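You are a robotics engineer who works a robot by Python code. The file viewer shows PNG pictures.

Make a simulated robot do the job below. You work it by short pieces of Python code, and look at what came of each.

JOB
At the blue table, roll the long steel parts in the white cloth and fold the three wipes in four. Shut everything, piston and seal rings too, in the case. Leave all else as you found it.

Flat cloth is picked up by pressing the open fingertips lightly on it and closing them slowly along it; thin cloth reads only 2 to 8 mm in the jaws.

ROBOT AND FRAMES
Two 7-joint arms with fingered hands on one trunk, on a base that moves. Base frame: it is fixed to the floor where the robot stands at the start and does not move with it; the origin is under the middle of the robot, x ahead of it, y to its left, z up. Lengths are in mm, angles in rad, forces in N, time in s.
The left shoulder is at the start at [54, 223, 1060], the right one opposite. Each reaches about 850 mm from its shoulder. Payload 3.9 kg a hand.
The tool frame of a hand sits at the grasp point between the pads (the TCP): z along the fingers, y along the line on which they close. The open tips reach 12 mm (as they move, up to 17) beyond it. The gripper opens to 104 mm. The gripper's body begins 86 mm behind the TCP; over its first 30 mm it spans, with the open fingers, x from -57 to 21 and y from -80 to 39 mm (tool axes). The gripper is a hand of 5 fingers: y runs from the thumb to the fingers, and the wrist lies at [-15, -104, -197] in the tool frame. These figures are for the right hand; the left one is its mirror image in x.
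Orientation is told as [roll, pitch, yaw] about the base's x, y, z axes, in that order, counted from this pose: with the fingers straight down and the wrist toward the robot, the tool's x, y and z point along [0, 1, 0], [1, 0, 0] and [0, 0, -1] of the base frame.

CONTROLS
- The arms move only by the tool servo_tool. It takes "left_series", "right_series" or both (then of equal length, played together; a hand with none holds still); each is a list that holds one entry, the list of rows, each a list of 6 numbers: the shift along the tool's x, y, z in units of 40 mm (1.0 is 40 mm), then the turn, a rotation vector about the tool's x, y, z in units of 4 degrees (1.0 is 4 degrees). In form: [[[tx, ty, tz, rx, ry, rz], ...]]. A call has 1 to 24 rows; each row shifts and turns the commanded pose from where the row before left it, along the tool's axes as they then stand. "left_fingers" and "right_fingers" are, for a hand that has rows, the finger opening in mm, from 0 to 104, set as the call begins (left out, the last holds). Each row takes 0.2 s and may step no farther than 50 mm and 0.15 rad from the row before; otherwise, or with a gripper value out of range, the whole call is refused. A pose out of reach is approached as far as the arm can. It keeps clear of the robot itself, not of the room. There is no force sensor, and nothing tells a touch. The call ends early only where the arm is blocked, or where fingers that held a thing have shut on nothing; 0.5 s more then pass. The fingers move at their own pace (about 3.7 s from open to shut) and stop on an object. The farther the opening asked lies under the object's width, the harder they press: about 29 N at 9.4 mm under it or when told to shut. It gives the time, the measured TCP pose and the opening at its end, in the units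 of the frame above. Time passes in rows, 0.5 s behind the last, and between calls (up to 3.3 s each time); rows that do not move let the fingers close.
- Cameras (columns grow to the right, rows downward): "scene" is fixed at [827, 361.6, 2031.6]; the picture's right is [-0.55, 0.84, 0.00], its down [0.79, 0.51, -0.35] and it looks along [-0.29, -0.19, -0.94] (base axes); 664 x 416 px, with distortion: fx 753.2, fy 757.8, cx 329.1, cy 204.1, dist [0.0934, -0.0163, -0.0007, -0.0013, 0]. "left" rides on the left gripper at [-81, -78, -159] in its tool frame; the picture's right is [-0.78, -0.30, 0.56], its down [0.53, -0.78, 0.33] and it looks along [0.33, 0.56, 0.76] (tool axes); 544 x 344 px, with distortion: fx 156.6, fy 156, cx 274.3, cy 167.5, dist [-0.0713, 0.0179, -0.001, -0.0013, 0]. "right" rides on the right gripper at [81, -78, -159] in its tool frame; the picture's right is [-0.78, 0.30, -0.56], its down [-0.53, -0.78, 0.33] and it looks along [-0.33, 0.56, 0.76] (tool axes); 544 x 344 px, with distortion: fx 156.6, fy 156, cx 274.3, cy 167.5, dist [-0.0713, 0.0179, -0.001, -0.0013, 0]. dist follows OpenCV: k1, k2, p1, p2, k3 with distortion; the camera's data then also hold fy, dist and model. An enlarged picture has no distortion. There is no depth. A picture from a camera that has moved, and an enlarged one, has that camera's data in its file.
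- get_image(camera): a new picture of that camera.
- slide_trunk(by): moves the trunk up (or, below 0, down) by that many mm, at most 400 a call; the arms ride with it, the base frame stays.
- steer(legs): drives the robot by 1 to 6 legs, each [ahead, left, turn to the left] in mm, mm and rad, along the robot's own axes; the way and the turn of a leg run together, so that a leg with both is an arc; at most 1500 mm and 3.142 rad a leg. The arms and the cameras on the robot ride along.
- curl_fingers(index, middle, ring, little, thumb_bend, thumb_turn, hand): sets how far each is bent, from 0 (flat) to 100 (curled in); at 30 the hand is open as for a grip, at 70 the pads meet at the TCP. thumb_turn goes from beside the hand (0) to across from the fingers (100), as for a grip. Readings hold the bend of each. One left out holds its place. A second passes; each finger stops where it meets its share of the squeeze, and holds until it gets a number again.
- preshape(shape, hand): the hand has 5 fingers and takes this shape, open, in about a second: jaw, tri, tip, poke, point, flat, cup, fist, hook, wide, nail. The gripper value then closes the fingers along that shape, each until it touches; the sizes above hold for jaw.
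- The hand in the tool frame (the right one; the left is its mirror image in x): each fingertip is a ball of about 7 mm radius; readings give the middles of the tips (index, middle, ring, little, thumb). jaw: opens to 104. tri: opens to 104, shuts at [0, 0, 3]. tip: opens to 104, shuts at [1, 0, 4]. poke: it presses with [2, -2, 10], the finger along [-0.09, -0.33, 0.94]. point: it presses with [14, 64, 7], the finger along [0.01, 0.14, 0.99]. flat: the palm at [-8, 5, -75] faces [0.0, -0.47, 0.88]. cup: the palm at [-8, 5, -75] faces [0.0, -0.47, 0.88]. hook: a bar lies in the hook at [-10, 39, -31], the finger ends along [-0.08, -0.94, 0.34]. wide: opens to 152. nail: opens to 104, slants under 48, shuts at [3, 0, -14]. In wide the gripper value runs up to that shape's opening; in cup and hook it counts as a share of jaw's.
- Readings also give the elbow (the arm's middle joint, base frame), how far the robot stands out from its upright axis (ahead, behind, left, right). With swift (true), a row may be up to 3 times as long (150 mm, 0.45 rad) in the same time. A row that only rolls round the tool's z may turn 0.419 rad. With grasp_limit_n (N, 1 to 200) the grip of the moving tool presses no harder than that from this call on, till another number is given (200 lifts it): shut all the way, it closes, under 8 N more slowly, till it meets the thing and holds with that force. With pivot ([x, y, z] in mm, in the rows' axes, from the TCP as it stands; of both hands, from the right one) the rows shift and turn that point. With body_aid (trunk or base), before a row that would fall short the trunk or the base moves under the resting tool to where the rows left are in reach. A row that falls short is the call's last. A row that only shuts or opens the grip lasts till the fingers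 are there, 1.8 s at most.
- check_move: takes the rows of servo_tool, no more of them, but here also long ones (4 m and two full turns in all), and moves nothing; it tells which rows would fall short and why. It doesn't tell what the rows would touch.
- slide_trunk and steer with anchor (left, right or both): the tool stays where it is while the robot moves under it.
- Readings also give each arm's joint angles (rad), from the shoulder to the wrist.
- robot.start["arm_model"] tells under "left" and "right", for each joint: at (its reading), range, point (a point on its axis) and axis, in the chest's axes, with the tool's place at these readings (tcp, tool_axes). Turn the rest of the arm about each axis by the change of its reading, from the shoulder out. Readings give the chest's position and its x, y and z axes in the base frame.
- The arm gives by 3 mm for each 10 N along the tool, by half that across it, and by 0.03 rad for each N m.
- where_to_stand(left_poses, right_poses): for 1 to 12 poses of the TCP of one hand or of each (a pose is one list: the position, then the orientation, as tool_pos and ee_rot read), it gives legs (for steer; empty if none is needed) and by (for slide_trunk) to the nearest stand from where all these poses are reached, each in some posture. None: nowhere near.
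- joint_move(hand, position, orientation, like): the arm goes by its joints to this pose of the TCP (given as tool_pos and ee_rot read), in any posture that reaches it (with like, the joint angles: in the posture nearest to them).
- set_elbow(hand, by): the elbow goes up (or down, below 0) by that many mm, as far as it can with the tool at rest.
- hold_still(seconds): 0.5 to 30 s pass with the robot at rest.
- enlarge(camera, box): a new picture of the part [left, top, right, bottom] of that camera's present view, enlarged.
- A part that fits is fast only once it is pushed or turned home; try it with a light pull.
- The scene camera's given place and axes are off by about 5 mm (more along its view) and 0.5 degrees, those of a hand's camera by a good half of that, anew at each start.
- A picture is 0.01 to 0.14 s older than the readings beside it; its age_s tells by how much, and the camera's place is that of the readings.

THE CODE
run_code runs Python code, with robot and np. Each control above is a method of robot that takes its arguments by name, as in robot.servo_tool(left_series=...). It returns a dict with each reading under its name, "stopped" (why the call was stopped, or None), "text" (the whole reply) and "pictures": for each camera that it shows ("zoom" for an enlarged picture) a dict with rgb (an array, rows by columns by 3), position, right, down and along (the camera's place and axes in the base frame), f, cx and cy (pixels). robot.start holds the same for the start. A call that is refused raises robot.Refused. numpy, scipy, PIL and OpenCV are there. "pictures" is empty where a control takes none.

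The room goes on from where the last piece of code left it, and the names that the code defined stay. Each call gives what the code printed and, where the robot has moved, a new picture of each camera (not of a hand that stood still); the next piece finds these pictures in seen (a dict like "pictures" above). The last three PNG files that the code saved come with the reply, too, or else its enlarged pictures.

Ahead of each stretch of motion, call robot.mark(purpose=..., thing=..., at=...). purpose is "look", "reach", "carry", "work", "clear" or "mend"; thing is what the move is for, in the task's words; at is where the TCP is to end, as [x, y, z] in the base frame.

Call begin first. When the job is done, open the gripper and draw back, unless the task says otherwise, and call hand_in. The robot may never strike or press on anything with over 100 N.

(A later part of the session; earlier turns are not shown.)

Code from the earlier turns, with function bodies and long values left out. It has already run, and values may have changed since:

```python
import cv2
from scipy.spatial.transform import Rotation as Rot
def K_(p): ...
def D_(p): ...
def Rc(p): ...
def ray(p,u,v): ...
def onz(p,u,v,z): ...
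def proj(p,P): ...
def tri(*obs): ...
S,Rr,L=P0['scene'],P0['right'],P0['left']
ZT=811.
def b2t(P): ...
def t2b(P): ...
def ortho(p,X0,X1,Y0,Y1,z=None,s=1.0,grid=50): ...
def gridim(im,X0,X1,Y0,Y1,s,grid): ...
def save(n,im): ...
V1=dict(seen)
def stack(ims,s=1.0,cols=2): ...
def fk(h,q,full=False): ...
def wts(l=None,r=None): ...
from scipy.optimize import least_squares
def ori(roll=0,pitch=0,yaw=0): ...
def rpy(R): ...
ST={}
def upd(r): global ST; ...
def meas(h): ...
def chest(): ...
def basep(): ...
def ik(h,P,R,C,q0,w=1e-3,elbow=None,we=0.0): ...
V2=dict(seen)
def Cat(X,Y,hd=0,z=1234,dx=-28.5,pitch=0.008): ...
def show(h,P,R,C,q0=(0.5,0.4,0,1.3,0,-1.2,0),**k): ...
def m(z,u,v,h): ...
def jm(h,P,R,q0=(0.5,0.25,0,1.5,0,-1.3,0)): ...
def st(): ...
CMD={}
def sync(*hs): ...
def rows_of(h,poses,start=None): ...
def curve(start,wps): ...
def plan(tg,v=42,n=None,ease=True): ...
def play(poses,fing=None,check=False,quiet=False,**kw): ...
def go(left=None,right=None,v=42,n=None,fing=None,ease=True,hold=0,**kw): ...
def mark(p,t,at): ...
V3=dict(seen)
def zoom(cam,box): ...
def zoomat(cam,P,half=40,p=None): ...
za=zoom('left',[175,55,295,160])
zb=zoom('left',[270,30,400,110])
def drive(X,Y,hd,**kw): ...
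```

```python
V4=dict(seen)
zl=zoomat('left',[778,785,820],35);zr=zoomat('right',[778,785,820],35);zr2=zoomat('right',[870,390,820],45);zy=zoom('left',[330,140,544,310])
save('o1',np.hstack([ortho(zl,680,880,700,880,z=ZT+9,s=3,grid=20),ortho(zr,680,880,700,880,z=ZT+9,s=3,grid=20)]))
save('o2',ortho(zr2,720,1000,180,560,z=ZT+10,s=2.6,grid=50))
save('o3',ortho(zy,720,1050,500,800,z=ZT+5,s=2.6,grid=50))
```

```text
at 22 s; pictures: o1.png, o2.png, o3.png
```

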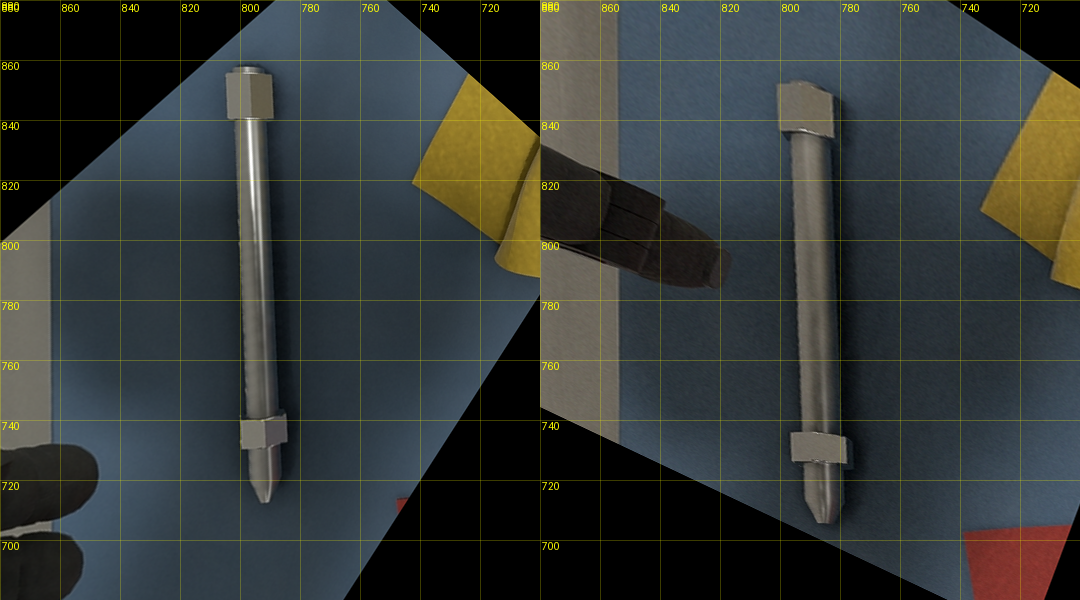

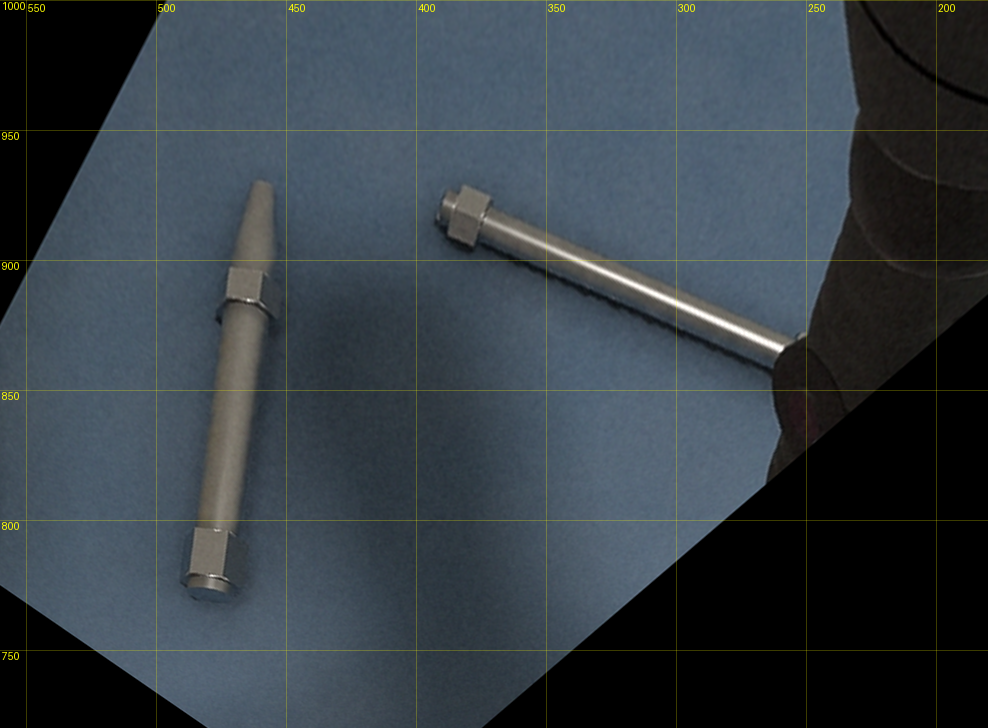

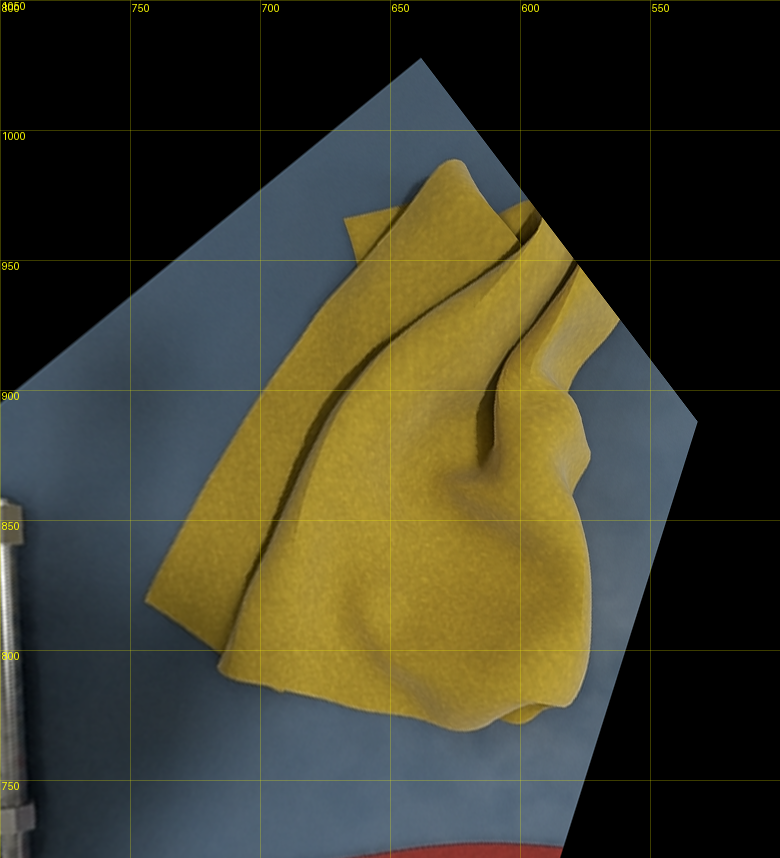

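```python
import copy
from scipy.ndimage import map_coordinates, binary_dilation, binary_erosion
def rays(p,uv):
    x=cv2.undistortPointsIter(np.array(uv,float).reshape(-1,1,2),K_(p),D_(p),None,None,(cv2.TERM_CRITERIA_COUNT|cv2.TERM_CRITERIA_EPS,100,1e-9))[:,0]
    return np.c_[x,np.ones(len(x))]
def masks(rgb):
    hsv=cv2.cvtColor(cv2.GaussianBlur(rgb,(0,0),0.6),cv2.COLOR_RGB2HSV).astype(int);H,S_,V=hsv[...,0],hsv[...,1],hsv[...,2]
    return dict(blue=(H>92)&(H<118)&(S_>55)&(V>35),red=((H<8)|(H>170))&(S_>90)&(V>45),green=(H>48)&(H<78)&(S_>75)&(V>35),
      white=((S_<50)|((H>10)&(H<35)&(S_<62)))&(V>95),yellow=(H>16)&(H<32)&(S_>130)&(V>50))
def edgepts(p,col):
    rgb=p['rgb'];M=masks(rgb);m=M[col];b=M['blue']
    cs,_=cv2.findContours(m.astype(np.uint8),cv2.RETR_LIST,cv2.CHAIN_APPROX_NONE)
    g=cv2.GaussianBlur(m.astype(np.float32),(0,0),1.5);gy,gx=np.gradient(g);out=[];f=rgb.astype(float)
    for c in cs:
        if len(c)<40: continue
        for u,v in c[:,0]:
            n=-np.array([gx[v,u],gy[v,u]]);l=np.linalg.norm(n)
            if l<0.1 or u<5 or v<5 or u>rgb.shape[1]-6 or v>rgb.shape[0]-6: continue
            n/=l;a=np.round([u,v]+3.5*n).astype(int);i=np.round([u,v]-2.5*n).astype(int)
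            if not(b[a[1],a[0]] and m[i[1],i[0]]): continue
            t=np.linspace(-2.5,3.5,25);pr=np.stack([map_coordinates(f[...,k],[v+t*n[1],u+t*n[0]],order=1) for k in range(3)],1)
            d=pr[0]-pr[-1];s=np.clip((pr-pr[-1])@d/(d@d),0,1);tt=-2.5+np.trapezoid(s,t) if hasattr(np,'trapezoid') else -2.5+np.trapz(s,t)
            out.append([u+tt*n[0],v+tt*n[1],n[0],n[1]])
    return np.array(out).reshape(-1,4)
views=[('scene',S),('left',L),('right',Rr),('left',V1['left']),('right',V1['right']),('left',V2['left']),('right',V2['right']),('left',V3['left']),('left',V4['left']),('right',V4['right']),('scene',V2['scene']),('left',za)]
cen={'white':np.array([565,65.]),'green':np.array([895,62.]),'red':np.array([570,603.])}
obs=[]
for cam,p in views:
    for col in cen:
        e=edgepts(p,col)
        if len(e)<5: continue
        d=rays(p,e[:,:2]);d2=rays(p,e[:,:2]+e[:,2:])
        def bp(d):
            w=d@Rc(p).T;o=np.array(p['position']);return b2t(o+w*((ZT-o[2])/w[:,2])[:,None])[:,:2]
        q=bp(d)-cen[col];q2=bp(d2)-cen[col];k=(np.abs(q).max(1)>115)&(np.abs(q).max(1)<160)
        ax=np.abs(q).argmax(1);sc=np.abs((q2-q)[np.arange(len(q)),ax]);k&=(np.abs(q).min(1)<120)&(sc>0.1)
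        if k.sum()>8: obs.append((cam,p,col,d[k],ax[k],np.sign(q[np.arange(len(q)),ax])[k],np.maximum(sc[k],1.0)))
print([(o[0],o[2],len(o[3])) for o in obs])
NK=9;kn=np.linspace(-140,140,NK);cams=['left','right','scene'];cols=list(cen)
def res(x):
    out=[];z=x[18];sh=x[19:].reshape(3,4,NK)
    for cam,p,col,d,ax,sg,sc in obs:
        c=x[6*cams.index(cam):][:6];R=Rc(p);o=np.array(p['position'])+R@c[:3];w=d@(R@Rot.from_rotvec(c[3:]/1000).as_matrix()).T
        q=b2t(o+w*((z-o[2])/w[:,2])[:,None])[:,:2]-cen[col];r=np.zeros(len(q))
        for a in(0,1):
            for s in(-1,1):
                k=(ax==a)&(sg==s);r[k]=s*q[k,a]-138-np.interp(q[k,1-a],kn,sh[cols.index(col),a*2+(s>0)])
        out.append(r/sc/0.8/np.sqrt(max(1,len(r)/40)))
    out+= [x[0:3]/2,x[3:6]/3.5,x[6:9]/2,x[9:12]/3.5,x[12:15]/4,x[15:18]/6,np.diff(sh,2,axis=2).ravel()/4,sh.ravel()/30]
    return np.concatenate(out)
x0=np.r_[np.zeros(18),811,np.zeros(12*NK)]
s=least_squares(res,x0,loss='soft_l1');print(0.5*np.sum(res(x0)**2),s.cost,s.x[:18].reshape(3,6),s.x[18])
cov=np.linalg.inv(s.jac.T@s.jac);print(np.sqrt(np.diag(cov))[:19])
```

```text
[('scene', 'white', 381), ('scene', 'green', 125), ('left', 'white', 318), ('left', 'green', 88), ('right', 'white', 84), ('left', 'white', 311), ('left', 'green', 171), ('left', 'red', 85), ('right', 'white', 264), ('right', 'green', 153), ('right', 'red', 191), ('left', 'white', 229), ('left', 'green', 148), ('left', 'red', 114), ('right', 'white', 210), ('right', 'green', 140), ('right', 'red', 219), ('left', 'white', 341), ('left', 'green', 267), ('left', 'red', 90), ('left', 'red', 201), ('right', 'white', 73), ('right', 'green', 173), ('right', 'red', 275), ('scene', 'white', 560), ('scene', 'green', 129), ('left', 'red', 338)]
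12965.505900072641 845.0094614704433 [[ -1.439  -0.443   4.454  -1.989   3.927   3.088]
 [ -1.436  -0.067   3.506   0.12   -6.193   2.506]
 [ 38.008   7.674   0.1    -0.596 -31.493   8.34 ]] 798.6407330179128
[1.21  0.747 1.435 0.934 0.714 0.604 1.322 1.015 1.372 1.076 1.164 0.725 9.031 6.577 2.773 4.871 6.678 3.685 1.91 ]
at 22 s; pictures: none, as the robot has not moved
```

```python
def rep(x):
    r=res(x);i=0
    for o in obs:
        n=len(o[3]);rr=r[i:i+n]*0.8*np.sqrt(max(1,n/40));i+=n
        print(o[0],o[2],n,'med',np.median(rr).round(2),'p90',np.percentile(np.abs(rr),[50,90]).round(2),[round(float(np.median(rr[(o[4]==a)&(o[5]==sg)])),1) if ((o[4]==a)&(o[5]==sg)).sum() else None for a in(0,1) for sg in(-1,1)])
rep(s.x)
```

```text
scene white 381 med 0.08 p90 [0.44 7.71] [-0.2, -0.0, 6.3, 0.2]
scene green 125 med 0.07 p90 [0.22 1.53] [0.1, None, -0.3, None]
left white 318 med 0.0 p90 [0.25 0.6 ] [0.3, -0.0, -0.5, -0.0]
left green 88 med -0.05 p90 [0.19 0.62] [0.1, None, 0.6, -0.2]
right white 84 med 0.06 p90 [0.12 0.34] [-0.1, None, 0.1, None]
left white 311 med -0.07 p90 [0.23 0.93] [-0.1, 0.2, -0.9, 0.1]
left green 171 med -0.01 p90 [0.17 0.41] [-0.1, 0.0, -0.1, 0.3]
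left red 85 med -0.28 p90 [0.3  0.45] [0.2, -0.0, -0.4, None]
right white 264 med -0.02 p90 [0.16 0.79] [-0.0, 0.1, -0.7, 0.1]
right green 153 med 0.02 p90 [0.17 0.39] [0.1, -0.1, -0.2, 0.2]
right red 191 med -0.11 p90 [0.13 0.32] [None, -0.1, -0.1, None]
left white 229 med -0.11 p90 [0.21 0.37] [-0.1, 0.3, -0.2, -0.2]
left green 148 med 0.02 p90 [0.22 0.45] [-0.2, 0.2, 0.4, -0.1]
left red 114 med -0.06 p90 [0.11 0.2 ] [-0.1, 0.1, -0.1, -0.1]
right white 210 med -0.0 p90 [0.14 0.44] [-0.0, 0.1, -0.4, 0.0]
right green 140 med 0.01 p90 [0.11 0.24] [0.1, 0.0, 0.0, -0.0]
right red 219 med 0.03 p90 [0.14 0.3 ] [-0.1, 0.2, -0.1, 0.1]
left white 341 med -0.03 p90 [0.15 0.46] [0.1, -0.0, None, -0.3]
left green 267 med -0.14 p90 [0.17 0.38] [-0.2, None, None, 0.0]
left red 90 med 0.25 p90 [0.33 0.45] [None, 0.3, -0.3, 0.3]
left red 201 med -0.14 p90 [0.22 0.51] [-0.0, -0.4, None, 0.2]
right white 73 med -0.11 p90 [0.13 0.3 ] [None, -0.1, None, -0.1]
right green 173 med 0.1 p90 [0.22 0.55] [0.0, -0.1, 0.3, -0.1]
right red 275 med -0.02 p90 [0.15 0.28] [None, -0.1, 0.1, -0.1]
scene white 560 med -0.04 p90 [1.55 7.23] [-0.5, 0.0, 4.7, 0.4]
scene green 129 med 0.04 p90 [0.2  2.17] [0.1, None, -0.2, None]
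left red 338 med 0.17 p90 [0.34 0.62] [0.2, 0.4, 0.5, -0.2]
at 22 s; pictures: none, as the robot has not moved
```

```python
o2=[]
for cam,p,col,d,ax,sg,sc in obs:
    k=np.ones(len(d),bool)
    if col=='white':
        w=d@Rc(p).T;o=np.array(p['position']);q=b2t(o+w*((ZT-o[2])/w[:,2])[:,None]);k=q[:,1]>-84
        if cam!='scene':k[:]=True
    o2.append((cam,p,col,d[k],ax[k],sg[k],sc[k]))
obs=o2
s=least_squares(res,x0,loss='cauchy');print(s.cost,s.x[:18].reshape(3,6),s.x[18]);rep(s.x)
cov=np.linalg.inv(s.jac.T@s.jac);print(np.sqrt(np.diag(cov))[:19])
```

```text
125.57805613399347 [[  1.902   1.096   8.528  -2.48    3.73    3.294]
 [ -4.611   2.037   6.866   0.066  -5.68    2.433]
 [ -5.601   1.175   2.821 -11.535  -4.94   -6.586]] 792.8150573338283
scene white 300 med -0.01 p90 [0.11 0.29] [0.1, 0.0, -0.1, -0.1]
scene green 125 med 0.0 p90 [0.12 0.49] [0.0, None, 0.0, None]
left white 318 med 0.15 p90 [0.22 0.39] [0.3, -0.1, -0.3, 0.2]
left green 88 med 0.02 p90 [0.16 0.43] [0.2, None, -0.2, -0.1]
right white 84 med 0.14 p90 [0.14 0.3 ] [-0.0, None, 0.2, None]
left white 311 med -0.2 p90 [0.26 0.54] [-0.3, 0.2, -0.5, 0.1]
left green 171 med -0.01 p90 [0.13 0.36] [0.0, -0.0, -0.3, 0.3]
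left red 85 med -0.17 p90 [0.22 0.38] [0.1, -0.1, -0.3, None]
right white 264 med 0.0 p90 [0.17 0.52] [-0.0, 0.0, -0.4, 0.3]
right green 153 med 0.05 p90 [0.21 0.44] [0.2, -0.1, -0.3, 0.2]
right red 191 med -0.18 p90 [0.19 0.43] [None, -0.2, -0.2, None]
left white 229 med -0.04 p90 [0.2  0.34] [-0.2, 0.2, 0.1, -0.2]
left green 148 med 0.01 p90 [0.13 0.31] [-0.0, 0.2, 0.2, -0.1]
left red 114 med -0.05 p90 [0.1  0.19] [-0.1, 0.1, -0.1, -0.1]
right white 210 med 0.02 p90 [0.12 0.29] [-0.0, 0.0, -0.2, 0.1]
right green 140 med 0.03 p90 [0.11 0.28] [0.2, 0.0, -0.1, -0.1]
right red 219 med 0.03 p90 [0.1  0.23] [-0.0, 0.1, -0.1, 0.1]
left white 341 med -0.03 p90 [0.13 0.31] [-0.1, 0.0, None, -0.1]
left green 267 med -0.07 p90 [0.13 0.33] [-0.1, None, None, -0.0]
left red 90 med 0.26 p90 [0.34 0.44] [None, 0.3, -0.3, 0.3]
left red 201 med -0.14 p90 [0.21 0.52] [0.0, -0.4, None, 0.1]
right white 73 med -0.14 p90 [0.15 0.29] [None, -0.1, None, -0.2]
right green 173 med 0.18 p90 [0.22 0.42] [0.2, 0.0, 0.3, -0.2]
right red 275 med 0.03 p90 [0.14 0.27] [None, 0.0, 0.1, -0.0]
scene white 429 med -0.01 p90 [0.13 0.31] [0.1, 0.0, -0.0, -0.1]
scene green 129 med -0.01 p90 [0.12 0.6 ] [-0.0, None, 0.0, None]
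left red 338 med 0.2 p90 [0.32 0.63] [0.0, 0.4, 0.5, -0.1]
[2.023 1.131 2.495 0.988 0.745 0.63  2.201 1.7   2.263 1.217 1.309 0.835 7.521 4.392 3.758 3.361 5.821 2.918 3.323]
at 22 s; pictures: none, as the robot has not moved
```

```python
s=least_squares(res,s.x,loss='soft_l1',f_scale=2.0);print(s.cost,s.x[:18].reshape(3,6),s.x[18])
cov=np.linalg.inv(s.jac.T@s.jac);print(np.sqrt(np.diag(cov))[:19])
CAL={c:s.x[6*i:6*i+6].copy() for i,c in enumerate(cams)};ZT=float(s.x[18])
def cal(p,cam):
    if p.get('cal'): return p
    q=dict(p);c=CAL[cam];R=Rc(p);q['position']=np.array(p['position'])+R@c[:3];R=R@Rot.from_rotvec(c[3:]/1000).as_matrix()
    q['right'],q['down'],q['along']=R.T;q['cal']=True;return q
def pic(cam): return cal(robot.get_image(camera=cam)['pictures'][cam],cam)
def zoom(cam,box): return cal(robot.enlarge(camera=cam,box=[int(b) for b in box])['pictures']['zoom'],cam)
def zoomat(cam,P,half=40,p=None):
    p=p or pic(cam);u,v=proj(p,t2b(P))[0];H,W=p['rgb'].shape[:2];hw=half*W/H
    return zoom(cam,[max(0,u-hw),max(0,v-half),min(W,u+hw),min(H,v+half)])
save('o1',np.hstack([ortho(cal(zl,'left'),680,880,700,880,z=ZT+7,s=3,grid=20),ortho(cal(zr,'right'),680,880,700,880,z=ZT+7,s=3,grid=20)]))
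save('o2',np.hstack([ortho(cal(zr2,'right'),750,960,220,520,z=ZT+10,s=2.4,grid=20),ortho(cal(zb,'left'),750,960,220,520,z=ZT+10,s=2.4,grid=20)]))
save('o3',ortho(cal(V2['right'],'right'),350,1150,-200,950,s=1.1,grid=50))
```

```text
370.72996825081134 [[-1.173 -0.451  4.556 -2.6    3.903  2.87 ]
 [-1.759 -0.375  3.315 -0.195 -6.062  1.666]
 [-4.683  3.655 -1.207 -8.827 -5.37  -8.286]] 797.9441597650672
[1.    0.67  1.18  0.901 0.678 0.579 1.143 0.897 1.139 1.044 1.113 0.694 3.668 4.104 2.273 3.024 2.823 2.333 1.56 ]
at 22 s; pictures: o1.png, o2.png, o3.png
```

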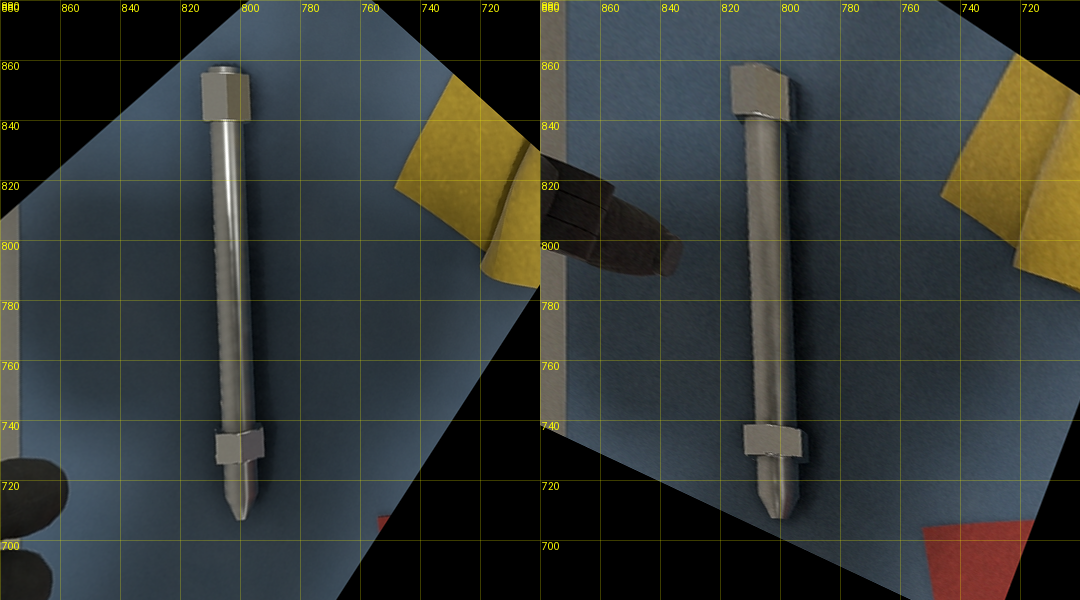

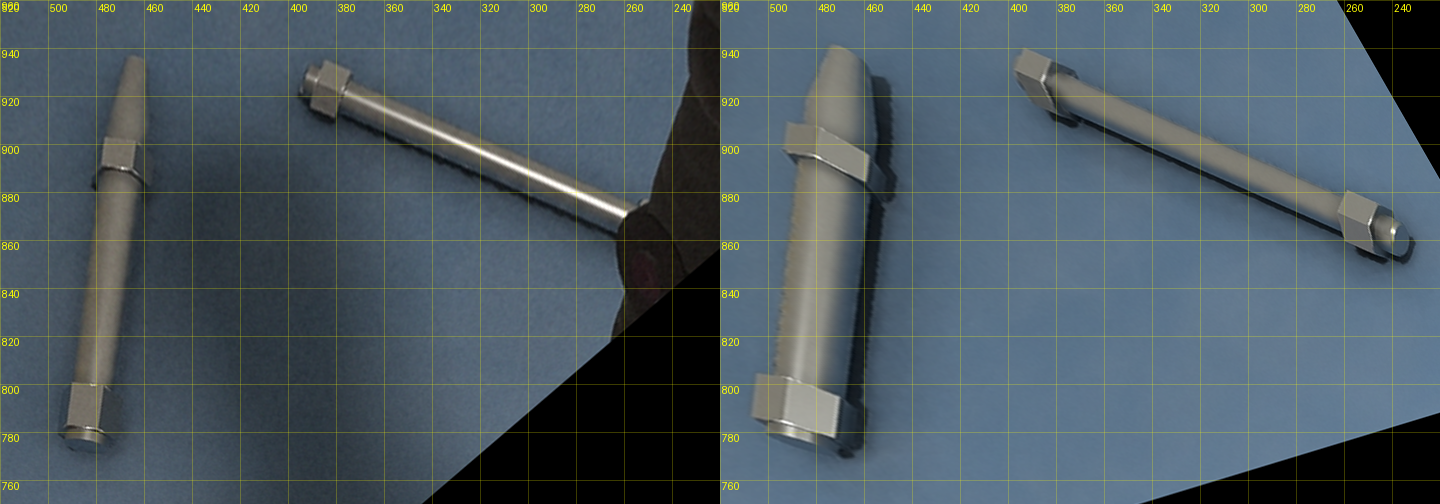

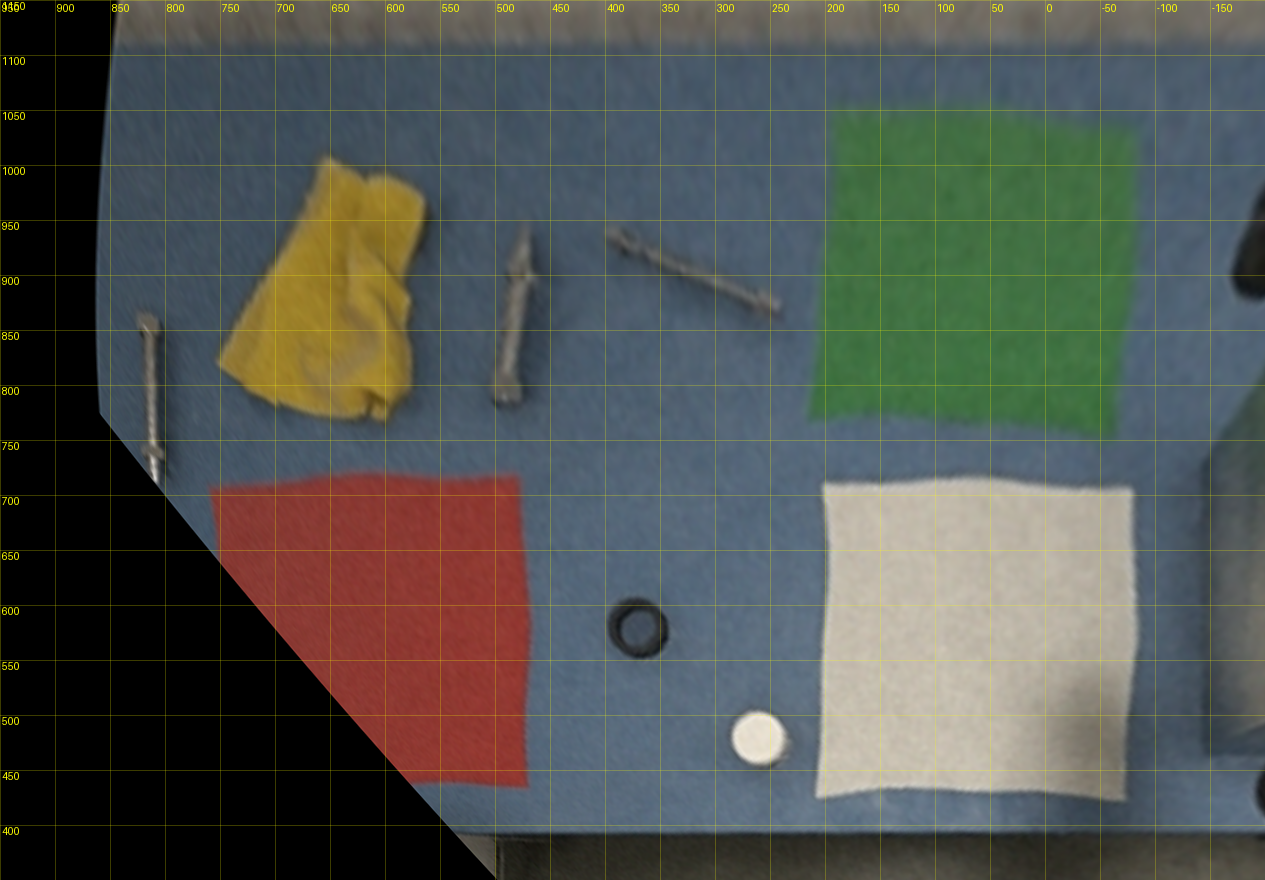

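```python
sync()
Psp=np.array([788,802.6,0]);Rsp=ori(0,0,1.604);Prod=np.array([894,318,0]);Rrod=ori(0,0,-0.398)
up=lambda P,z:np.array([P[0],P[1],z],float)
mark('reach','rod and spindle',up(Prod,835))
r=go(left=[(up(Psp,880)+[-6,-12,0],ori(0,0,1.55)),(up(Psp,835),Rsp)],right=[(up(Prod,900)+[-15,5,0],ori(0,0,-0.3)),(up(Prod,835),Rrod)],fing={'left':38,'right':40},hold=2)
def look2(PL,PR,zl,zr,half=60,s=3.5,rng=70):
    ims=[]
    for h,P,z in(('left',PL,zl),('right',PR,zr)):
        if P is None: continue
        zz=zoomat(h,up(P,z),half);im=ortho(zz,P[0]-rng,P[0]+rng,P[1]-rng,P[1]+rng,z=z,s=s,grid=20)
        cv2.drawMarker(im,(int(rng*s),int(rng*s)),(255,0,0),cv2.MARKER_CROSS,16,1);ims.append(im)
    save('o1',np.hstack(ims))
look2(Psp,Prod,ZT+7,ZT+9.5)
```

```text
left at [788.6 803.3 834.8] [-0.002  0.004  1.607] err [ 0.6  0.7 -0.2] w 37.5 q [ 1.03  0.14 -0.9   0.69  0.17 -1.6   1.77] elb [ 476.  727. 1076.]
right at [893.3 317.3 834.8] [-0.005  0.    -0.395] err [-0.7 -0.7 -0.2] w 40.5 q [ 0.86  0.45 -0.96  1.26  0.27 -1.38  1.31] elb [ 579.  127. 1045.]
at 25 s; pictures: scene, right, left, o1.png
```

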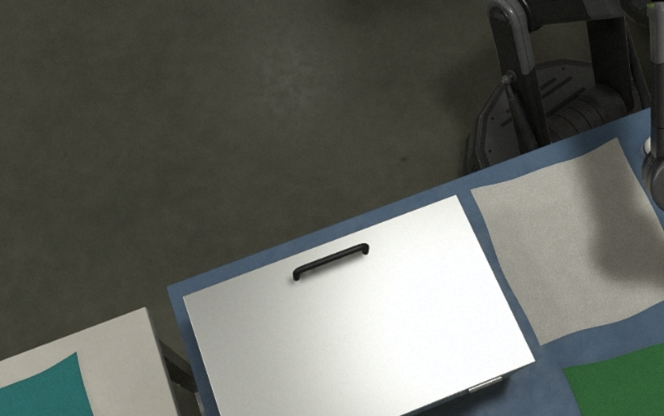

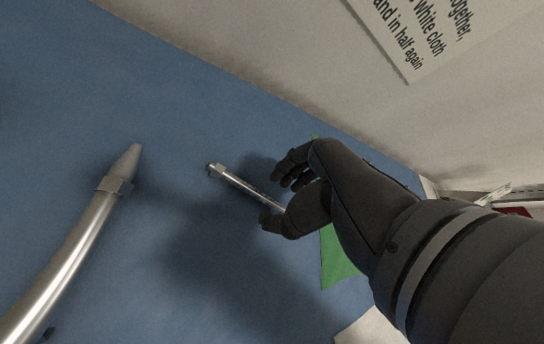

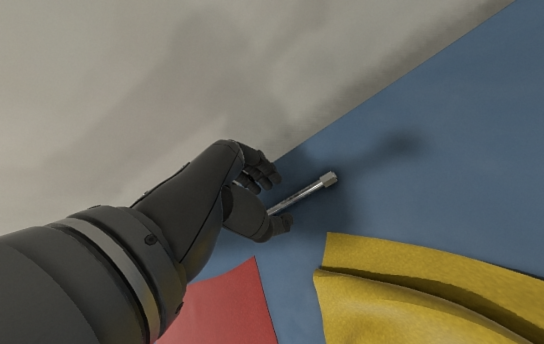

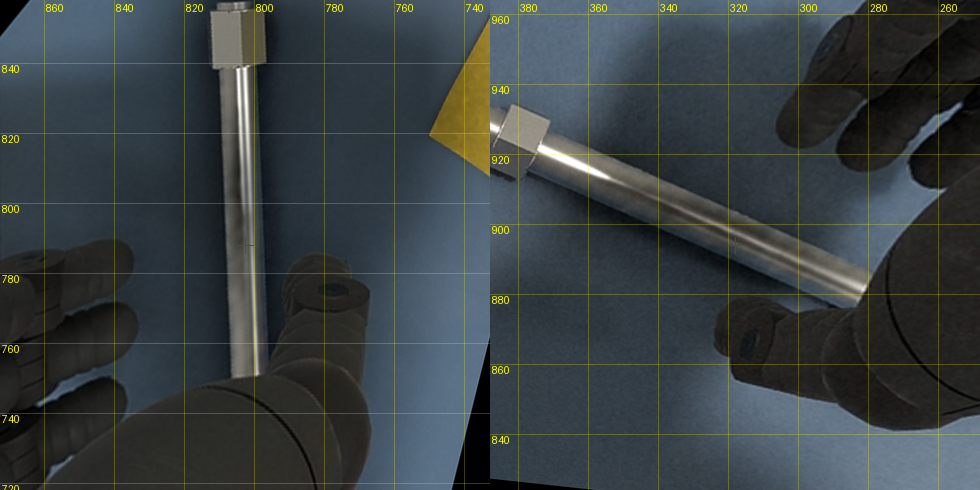

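```python
Prod=np.array([895.5,317.5,0])
mark('reach','rod and spindle',up(Prod,811))
r=go(left=[(up(Psp,811),Rsp)],right=[(up(Prod,811),Rrod)],n=3)
print(ST['left_fingertips'],ST['right_fingertips'])
za=zoom('left',[220,130,340,260]);zb=zoom('right',[220,130,340,260]);save('a',stack([za['rgb'],zb['rgb']],1.3))
```

```text
left at [788.5 803.1 812.2] [-0.002  0.002  1.605] err [0.5 0.5 1.2] w 37.8 q [ 1.03  0.11 -0.9   0.59  0.15 -1.52  1.78] elb [ 478.  715. 1074.]
right at [894.9 317.  811.9] [-0.004 -0.002 -0.395] err [-0.6 -0.5  0.9] w 40.8 q [ 0.84  0.43 -0.96  1.19  0.25 -1.32  1.31] elb [ 575.  133. 1038.]
[[-5.9, 25.8, 3.7], [10.7, 25.0, 4.1], [26.6, 27.4, -0.3], [42.9, 28.2, -12.7], [-0.3, -26.5, 2.9]] [[6.1, 26.6, 3.7], [-11.0, 26.6, 3.8], [-26.9, 28.0, -0.3], [-41.9, 30.1, -12.0], [-0.1, -28.0, 2.9]]
at 26 s; pictures: scene, right, left, a.png
```

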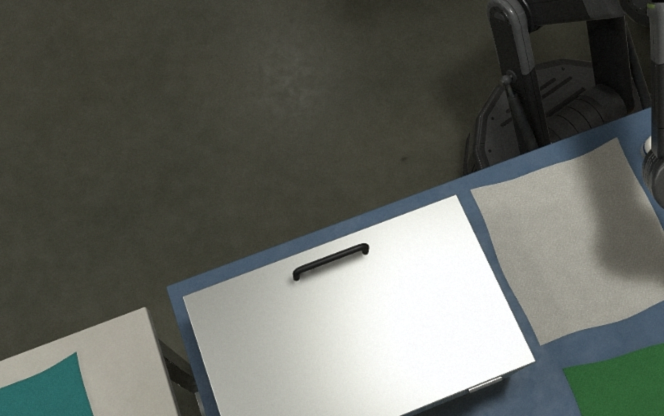

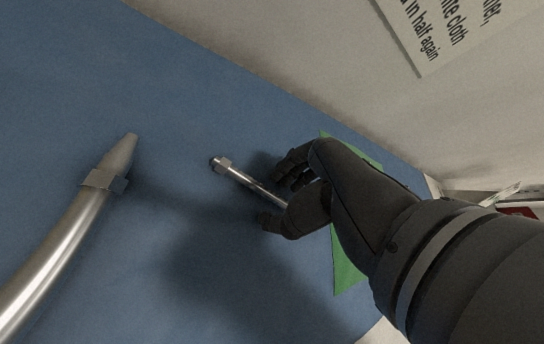

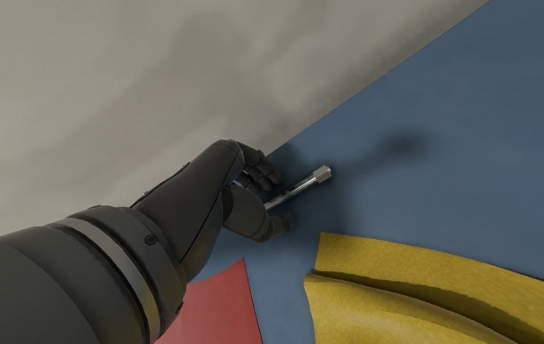

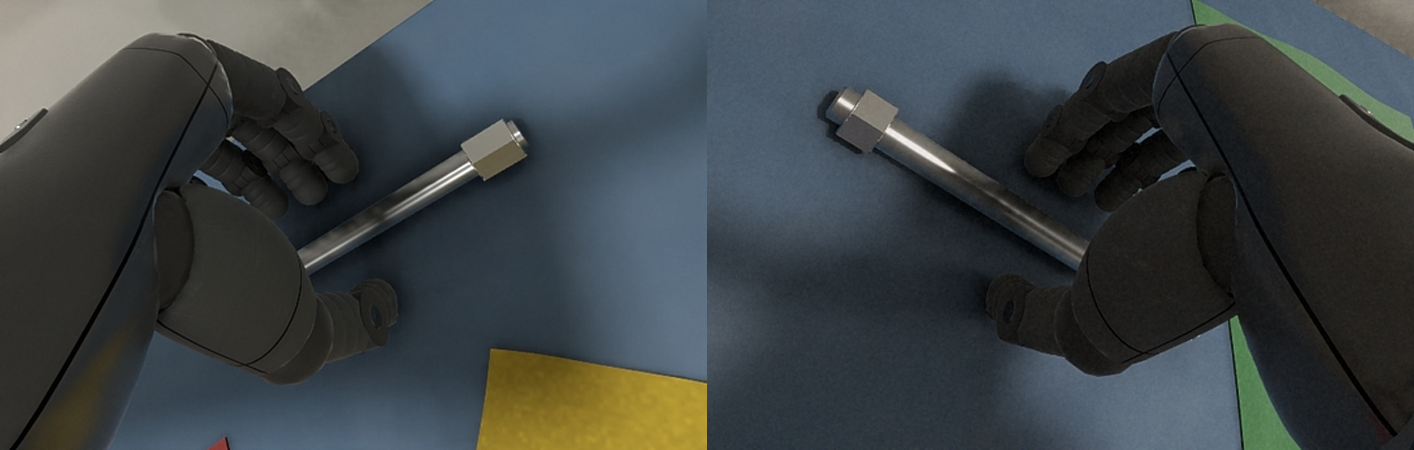

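```python
def grip(fing,rows=1,**kw):
    return play({h:[CMD[h]]*rows for h in fing},fing,**kw)
mark('reach','rod and spindle',up(Prod,811))
r=grip({'left':0,'right':0})
print(ST['left_fingertips'],ST['right_fingertips'])
mark('carry','rod and spindle',up(Prod,860))
r=go(left=[(up(Psp,860),Rsp)],right=[(up(Prod,860),Rrod)],n=4)
za=zoom('left',[220,130,340,260]);zb=zoom('right',[200,130,320,260]);save('a',stack([za['rgb'],zb['rgb']],1.3))
```

```text
left at [788.2 803.3 813.9] [-0.002  0.     1.605] err [0.2 0.7 2.9] w 2.4 q [ 1.03  0.1  -0.9   0.59  0.15 -1.52  1.78] elb [ 480.  714. 1075.]
right at [894.6 318.3 812.6] [-0.003 -0.002 -0.394] err [-0.9  0.8  1.6] w 3.0 q [ 0.84  0.43 -0.96  1.19  0.25 -1.32  1.31] elb [ 575.  134. 1039.]
[[-8.8, 11.1, 5.4], [10.8, 8.5, 3.3], [27.1, 3.5, -1.1], [42.8, 6.0, -12.6], [-3.0, -7.6, 3.1]] [[6.3, 9.2, 4.8], [-11.3, 8.1, 3.0], [-26.6, 5.7, 0.2], [-43.1, 4.9, -10.9], [1.9, -10.2, 3.3]]
STOPPED stopped in row 4 (left hand): the held thing left the tool; the commanded pose is now the measured one
left at [788.5 803.4 860.2] [-0.002  0.002  1.605] err [0.5 0.8 0.2] w 0.0 q [ 1.05  0.18 -0.91  0.78  0.2  -1.67  1.76] elb [ 474.  738. 1082.]
right at [895.3 317.1 860.1] [-0.003  0.    -0.395] err [-0.2 -0.4  0.1] w 2.7 q [ 0.89  0.47 -0.95  1.3   0.3  -1.44  1.29] elb [ 584.  123. 1054.]
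at 30 s; pictures: scene, right, left, a.png
```

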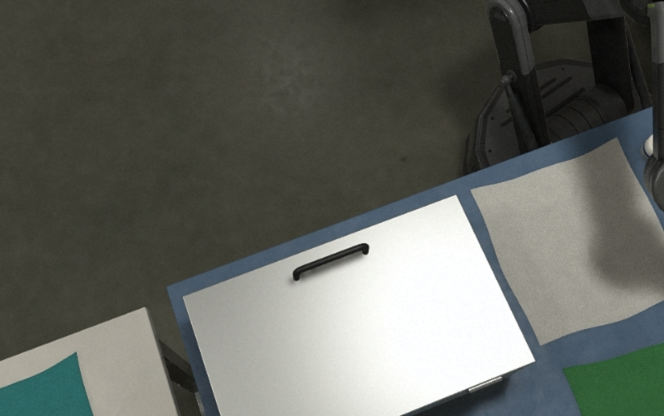

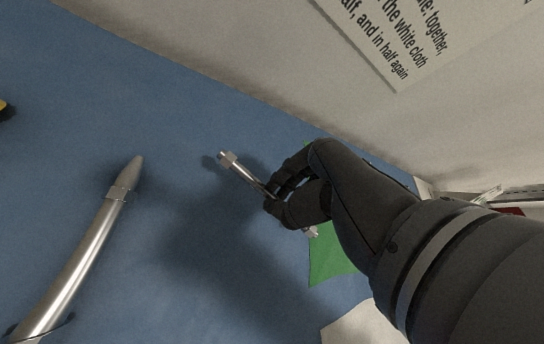

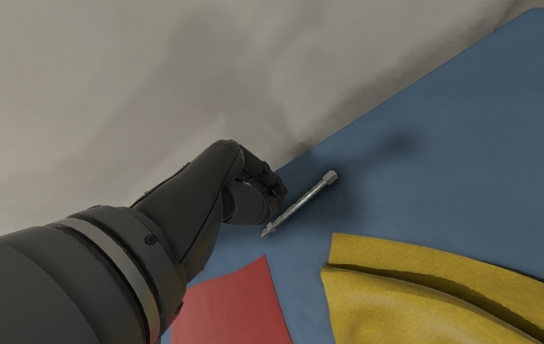

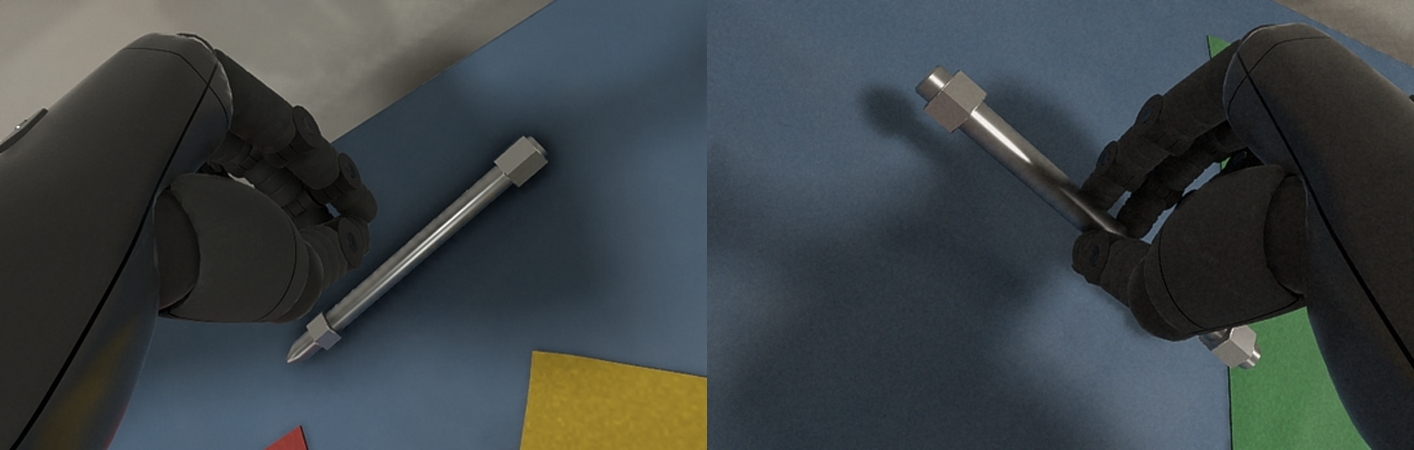

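```python
sync()
zz=zoomat('left',up(Psp,807),60);save('o1',ortho(zz,690,880,740,880,z=ZT+7,s=4,grid=20))
mark('mend','spindle',up(Psp,860))
r=upd(robot.preshape(shape='nail',hand='left'));st();print(ST['left_fingertips'],ST['right_fingertips'])
```

```text
left [788.4 803.6 860. ] [0.    0.002 1.605] w 95.3 q [ 1.05  0.18 -0.91  0.78  0.2  -1.67  1.76] elb [ 474.  738. 1082.]
right [895.3 317.4 859.9] [-0.003  0.    -0.395] w 2.7 q [ 0.89  0.47 -0.95  1.3   0.3  -1.44  1.29] elb [ 584.  123. 1054.]
base [249.096 407.943   0.251] chest [ 228.  399. 1235.] out [650.0, 330.0, 340.0, 440.0] t 30.5 stopped None
[[-2.0, 54.0, 3.8], [8.9, -4.9, -44.2], [25.0, -7.0, -53.1], [35.9, -8.7, -58.6], [0.0, -56.0, 2.8]] [[6.3, 9.2, 4.8], [-12.0, 8.4, 3.3], [-27.8, 5.1, 0.4], [-43.1, 4.9, -10.9], [0.4, -11.4, 1.9]]
at 31 s; pictures: scene, left, o1.png
```

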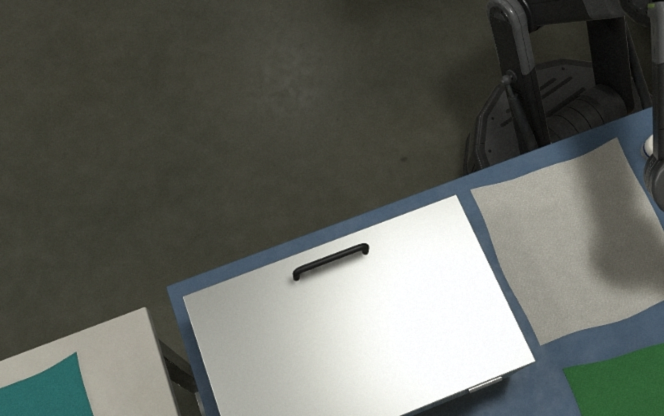

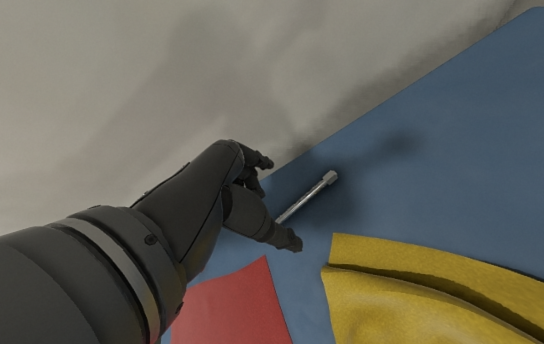

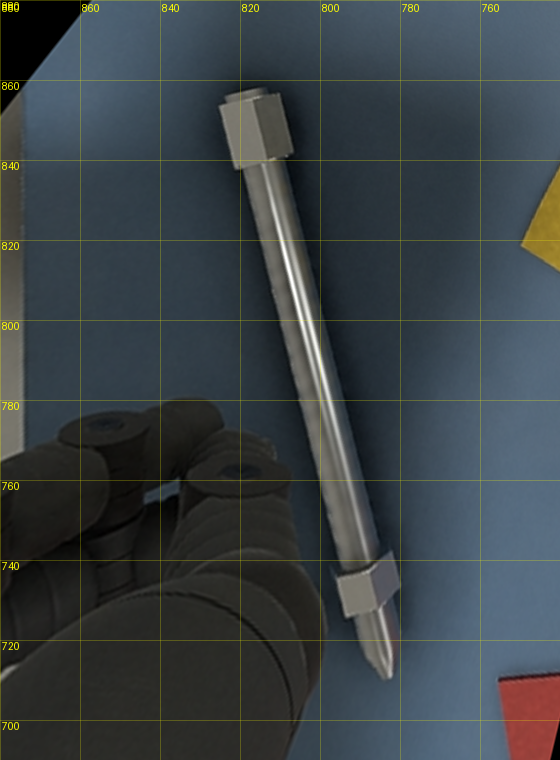

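```python
sync('left')
Rsp=ori(0,0,1.806);Psp=np.array([789,801.7,0])-Rsp@np.array([-2.5,0,0])
mark('reach','spindle',up(Psp,822))
r=go(left=[(up(Psp,826),Rsp)],n=5,fing={'left':24},hold=8)
print(ST['left_fingertips'])
P,R=meas('left');print([(P+R@np.array(t)).round(1) for t in np.array(ST['left_fingertips'])[[0,4]]])
za=zoom('left',[220,130,340,260]);save('a',stack([za['rgb']],1.5,1))
```

```text
left at [786.5 801.  826.2] [0.002 0.    1.804] err [-0.1 -0.1  0.2] w 25.1 q [ 1.12  0.01 -0.88  0.36  0.17 -1.55  1.9 ] elb [ 501.  688. 1103.]
[[-2.5, 18.5, -14.2], [9.0, -4.3, -46.1], [25.3, -7.2, -56.1], [36.7, -7.8, -60.6], [-1.7, -20.5, -15.0]]
[array([784.6, 819.6, 840.4]), array([792.9, 781.4, 841.2])]
at 34 s; pictures: scene, left, a.png
```

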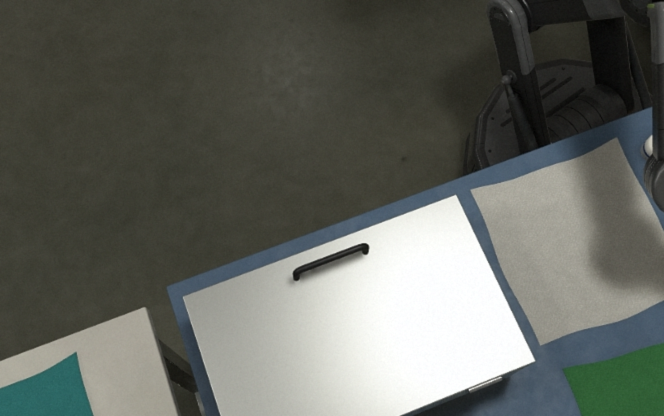

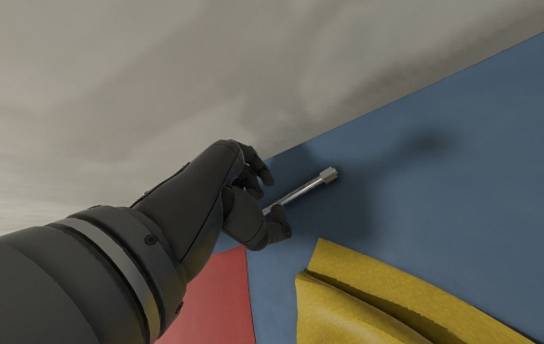

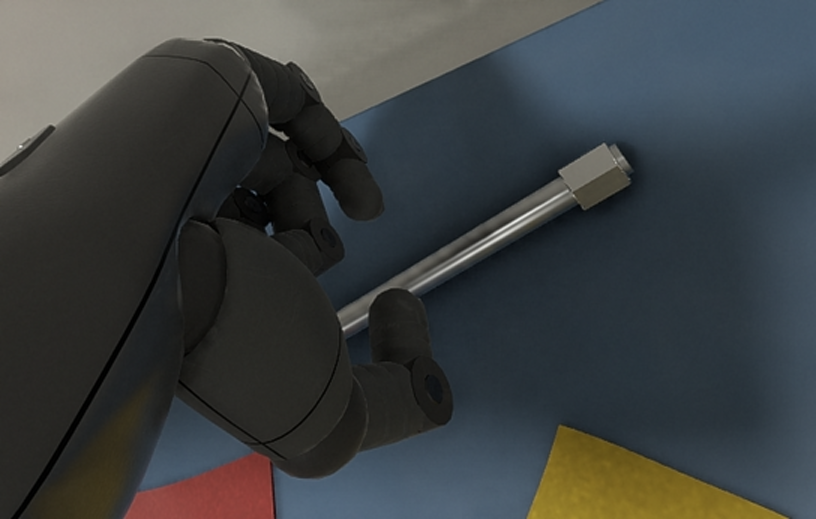

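```python
def tcp_for(pt,R,off): return np.array(pt,float)-R@np.array(off,float)
Rsp2=Rsp@Rot.from_rotvec([0,-0.16,0]).as_matrix()
print((Rsp2@np.array([15,-104,-197])).round(),(Rsp@np.array([15,-104,-197])).round())
NO=[-2.1,-1,-14.6]
Pg=tcp_for([789,801.7,806.5],Rsp2,NO)
p=plan({'left':[(tcp_for([789,801.7,818],Rsp2,NO),Rsp2),(Pg,Rsp2)]},n=5)
play(p,check=True)
```

```text
[ -21. -112.  192.] [  10. -105.  197.]
every row is in reach
left fingertips at the last pose, as now bent (base frame): [[-214.0, 1115.0, 806.0], [-199.0, 1091.0, 837.0], [-202.0, 1074.0, 843.0], [-206.0, 1062.0, 846.0], [-178.0, 1100.0, 807.0]]
at 34 s; pictures: scene
```

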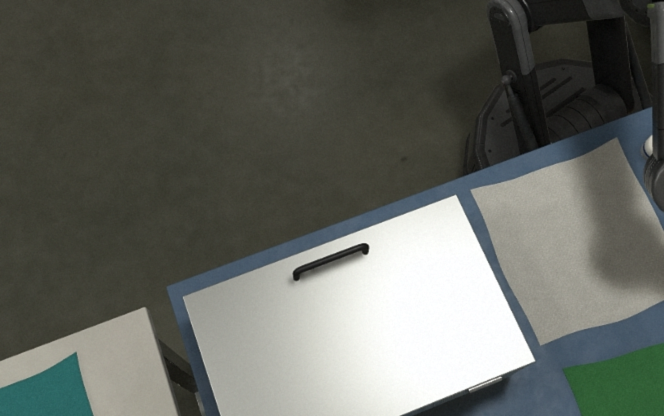

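```python
mark('reach','spindle',Pg)
r=play(p)
r=grip({'left':0},grasp_limit_n=6);print(ST['left_fingertips'])
mark('carry','spindle',Pg+[0,0,32])
r=go(left=[(Pg+[0,0,32],Rsp2)],n=4,ease=False);print(ST['left_fingertips'])
za=zoom('left',[220,130,340,260]);save('a',stack([za['rgb']],1.5,1))
```

```text
left at [788.8 803.  792.9] [-0.159 -0.002  1.806] err [-0.2  0.3  1.1] w 24.3 q [ 0.99  0.09 -0.89  0.57  0.11 -1.49  2.06] elb [ 474.  709. 1063.]
left at [789.  803.1 792.3] [-0.159 -0.002  1.806] err [0.  0.3 0.5] w 5.9 q [ 0.99  0.09 -0.9   0.57  0.11 -1.49  2.07] elb [ 474.  708. 1063.]
[[-4.1, 7.6, -14.7], [8.4, -3.9, -51.4], [24.3, -6.8, -60.1], [35.3, -8.7, -66.1], [-3.2, -13.6, -16.3]]
left at [788.6 803.1 823.3] [-0.159 -0.002  1.806] err [-0.4  0.4 -0.5] w 5.4 q [ 0.98  0.14 -0.88  0.73  0.11 -1.6   2.04] elb [ 468.  724. 1063.]
[[-4.1, 7.6, -14.7], [9.1, -1.9, -59.5], [26.0, -4.4, -64.3], [37.3, -5.9, -70.3], [-3.6, -13.1, -14.8]]
at 39 s; pictures: scene, left, a.png
```

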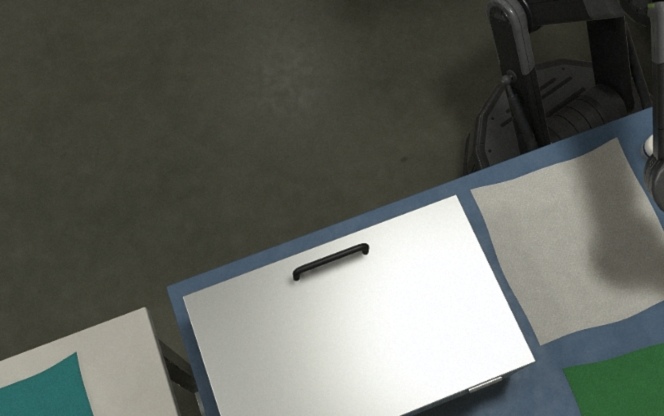

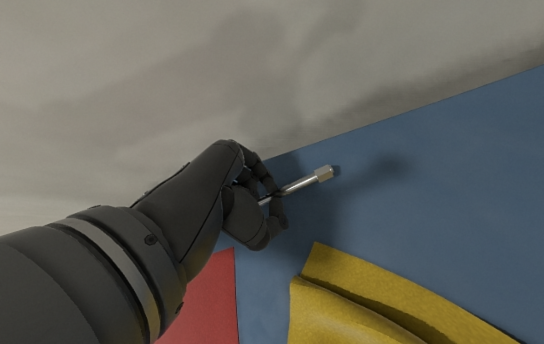

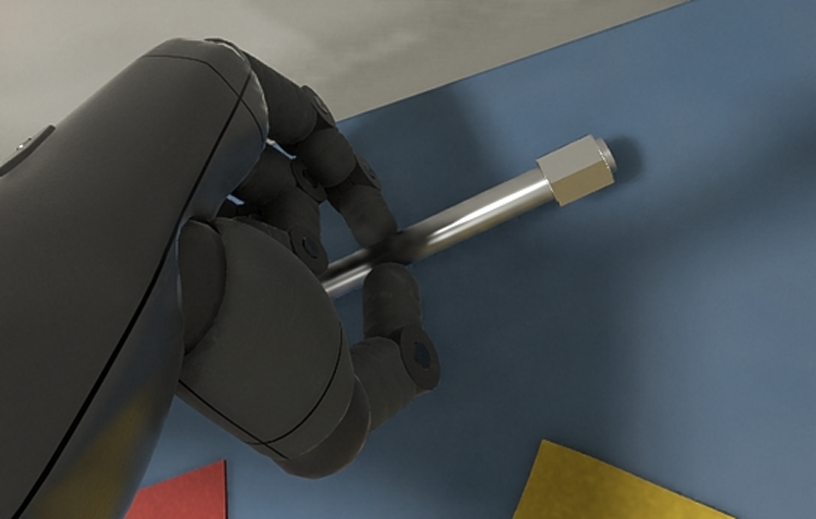

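```python
zr=zoom('right',[200,130,330,260]);save('a',cv2.resize(zr['rgb'],None,fx=2,fy=2,interpolation=cv2.INTER_CUBIC))
zl=zoomat('left',[895,317,863],40);save('b',cv2.resize(zl['rgb'],None,fx=2,fy=2,interpolation=cv2.INTER_CUBIC));print(proj(pic('left'),t2b([895,317,863])))
```

```text
Traceback (most recent call last):
  File "code33", line 3, in <module>
    zl=zoomat('left',[895,317,863],40);save('b',cv2.resize(zl['rgb'],None,fx=2,fy=2,interpolation=cv2.INTER_CUBIC));print(proj(pic('left'),t2b([895,317,863])))
  File "code25", line 13, in zoomat
    return zoom(cam,[max(0,u-hw),max(0,v-half),min(W,u+hw),min(H,v+half)])
  File "code25", line 10, in zoom
    def zoom(cam,box): return cal(robot.enlarge(camera=cam,box=[int(b) for b in box])['pictures']['zoom'],cam)
                                  ~~~~~~~~~~~~~^^^^^^^^^^^^^^^^^^^^^^^^^^^^^^^^^^^^^^
Refused: -182 is not a number from 0 to 544
at 39 s; pictures: a.png
```

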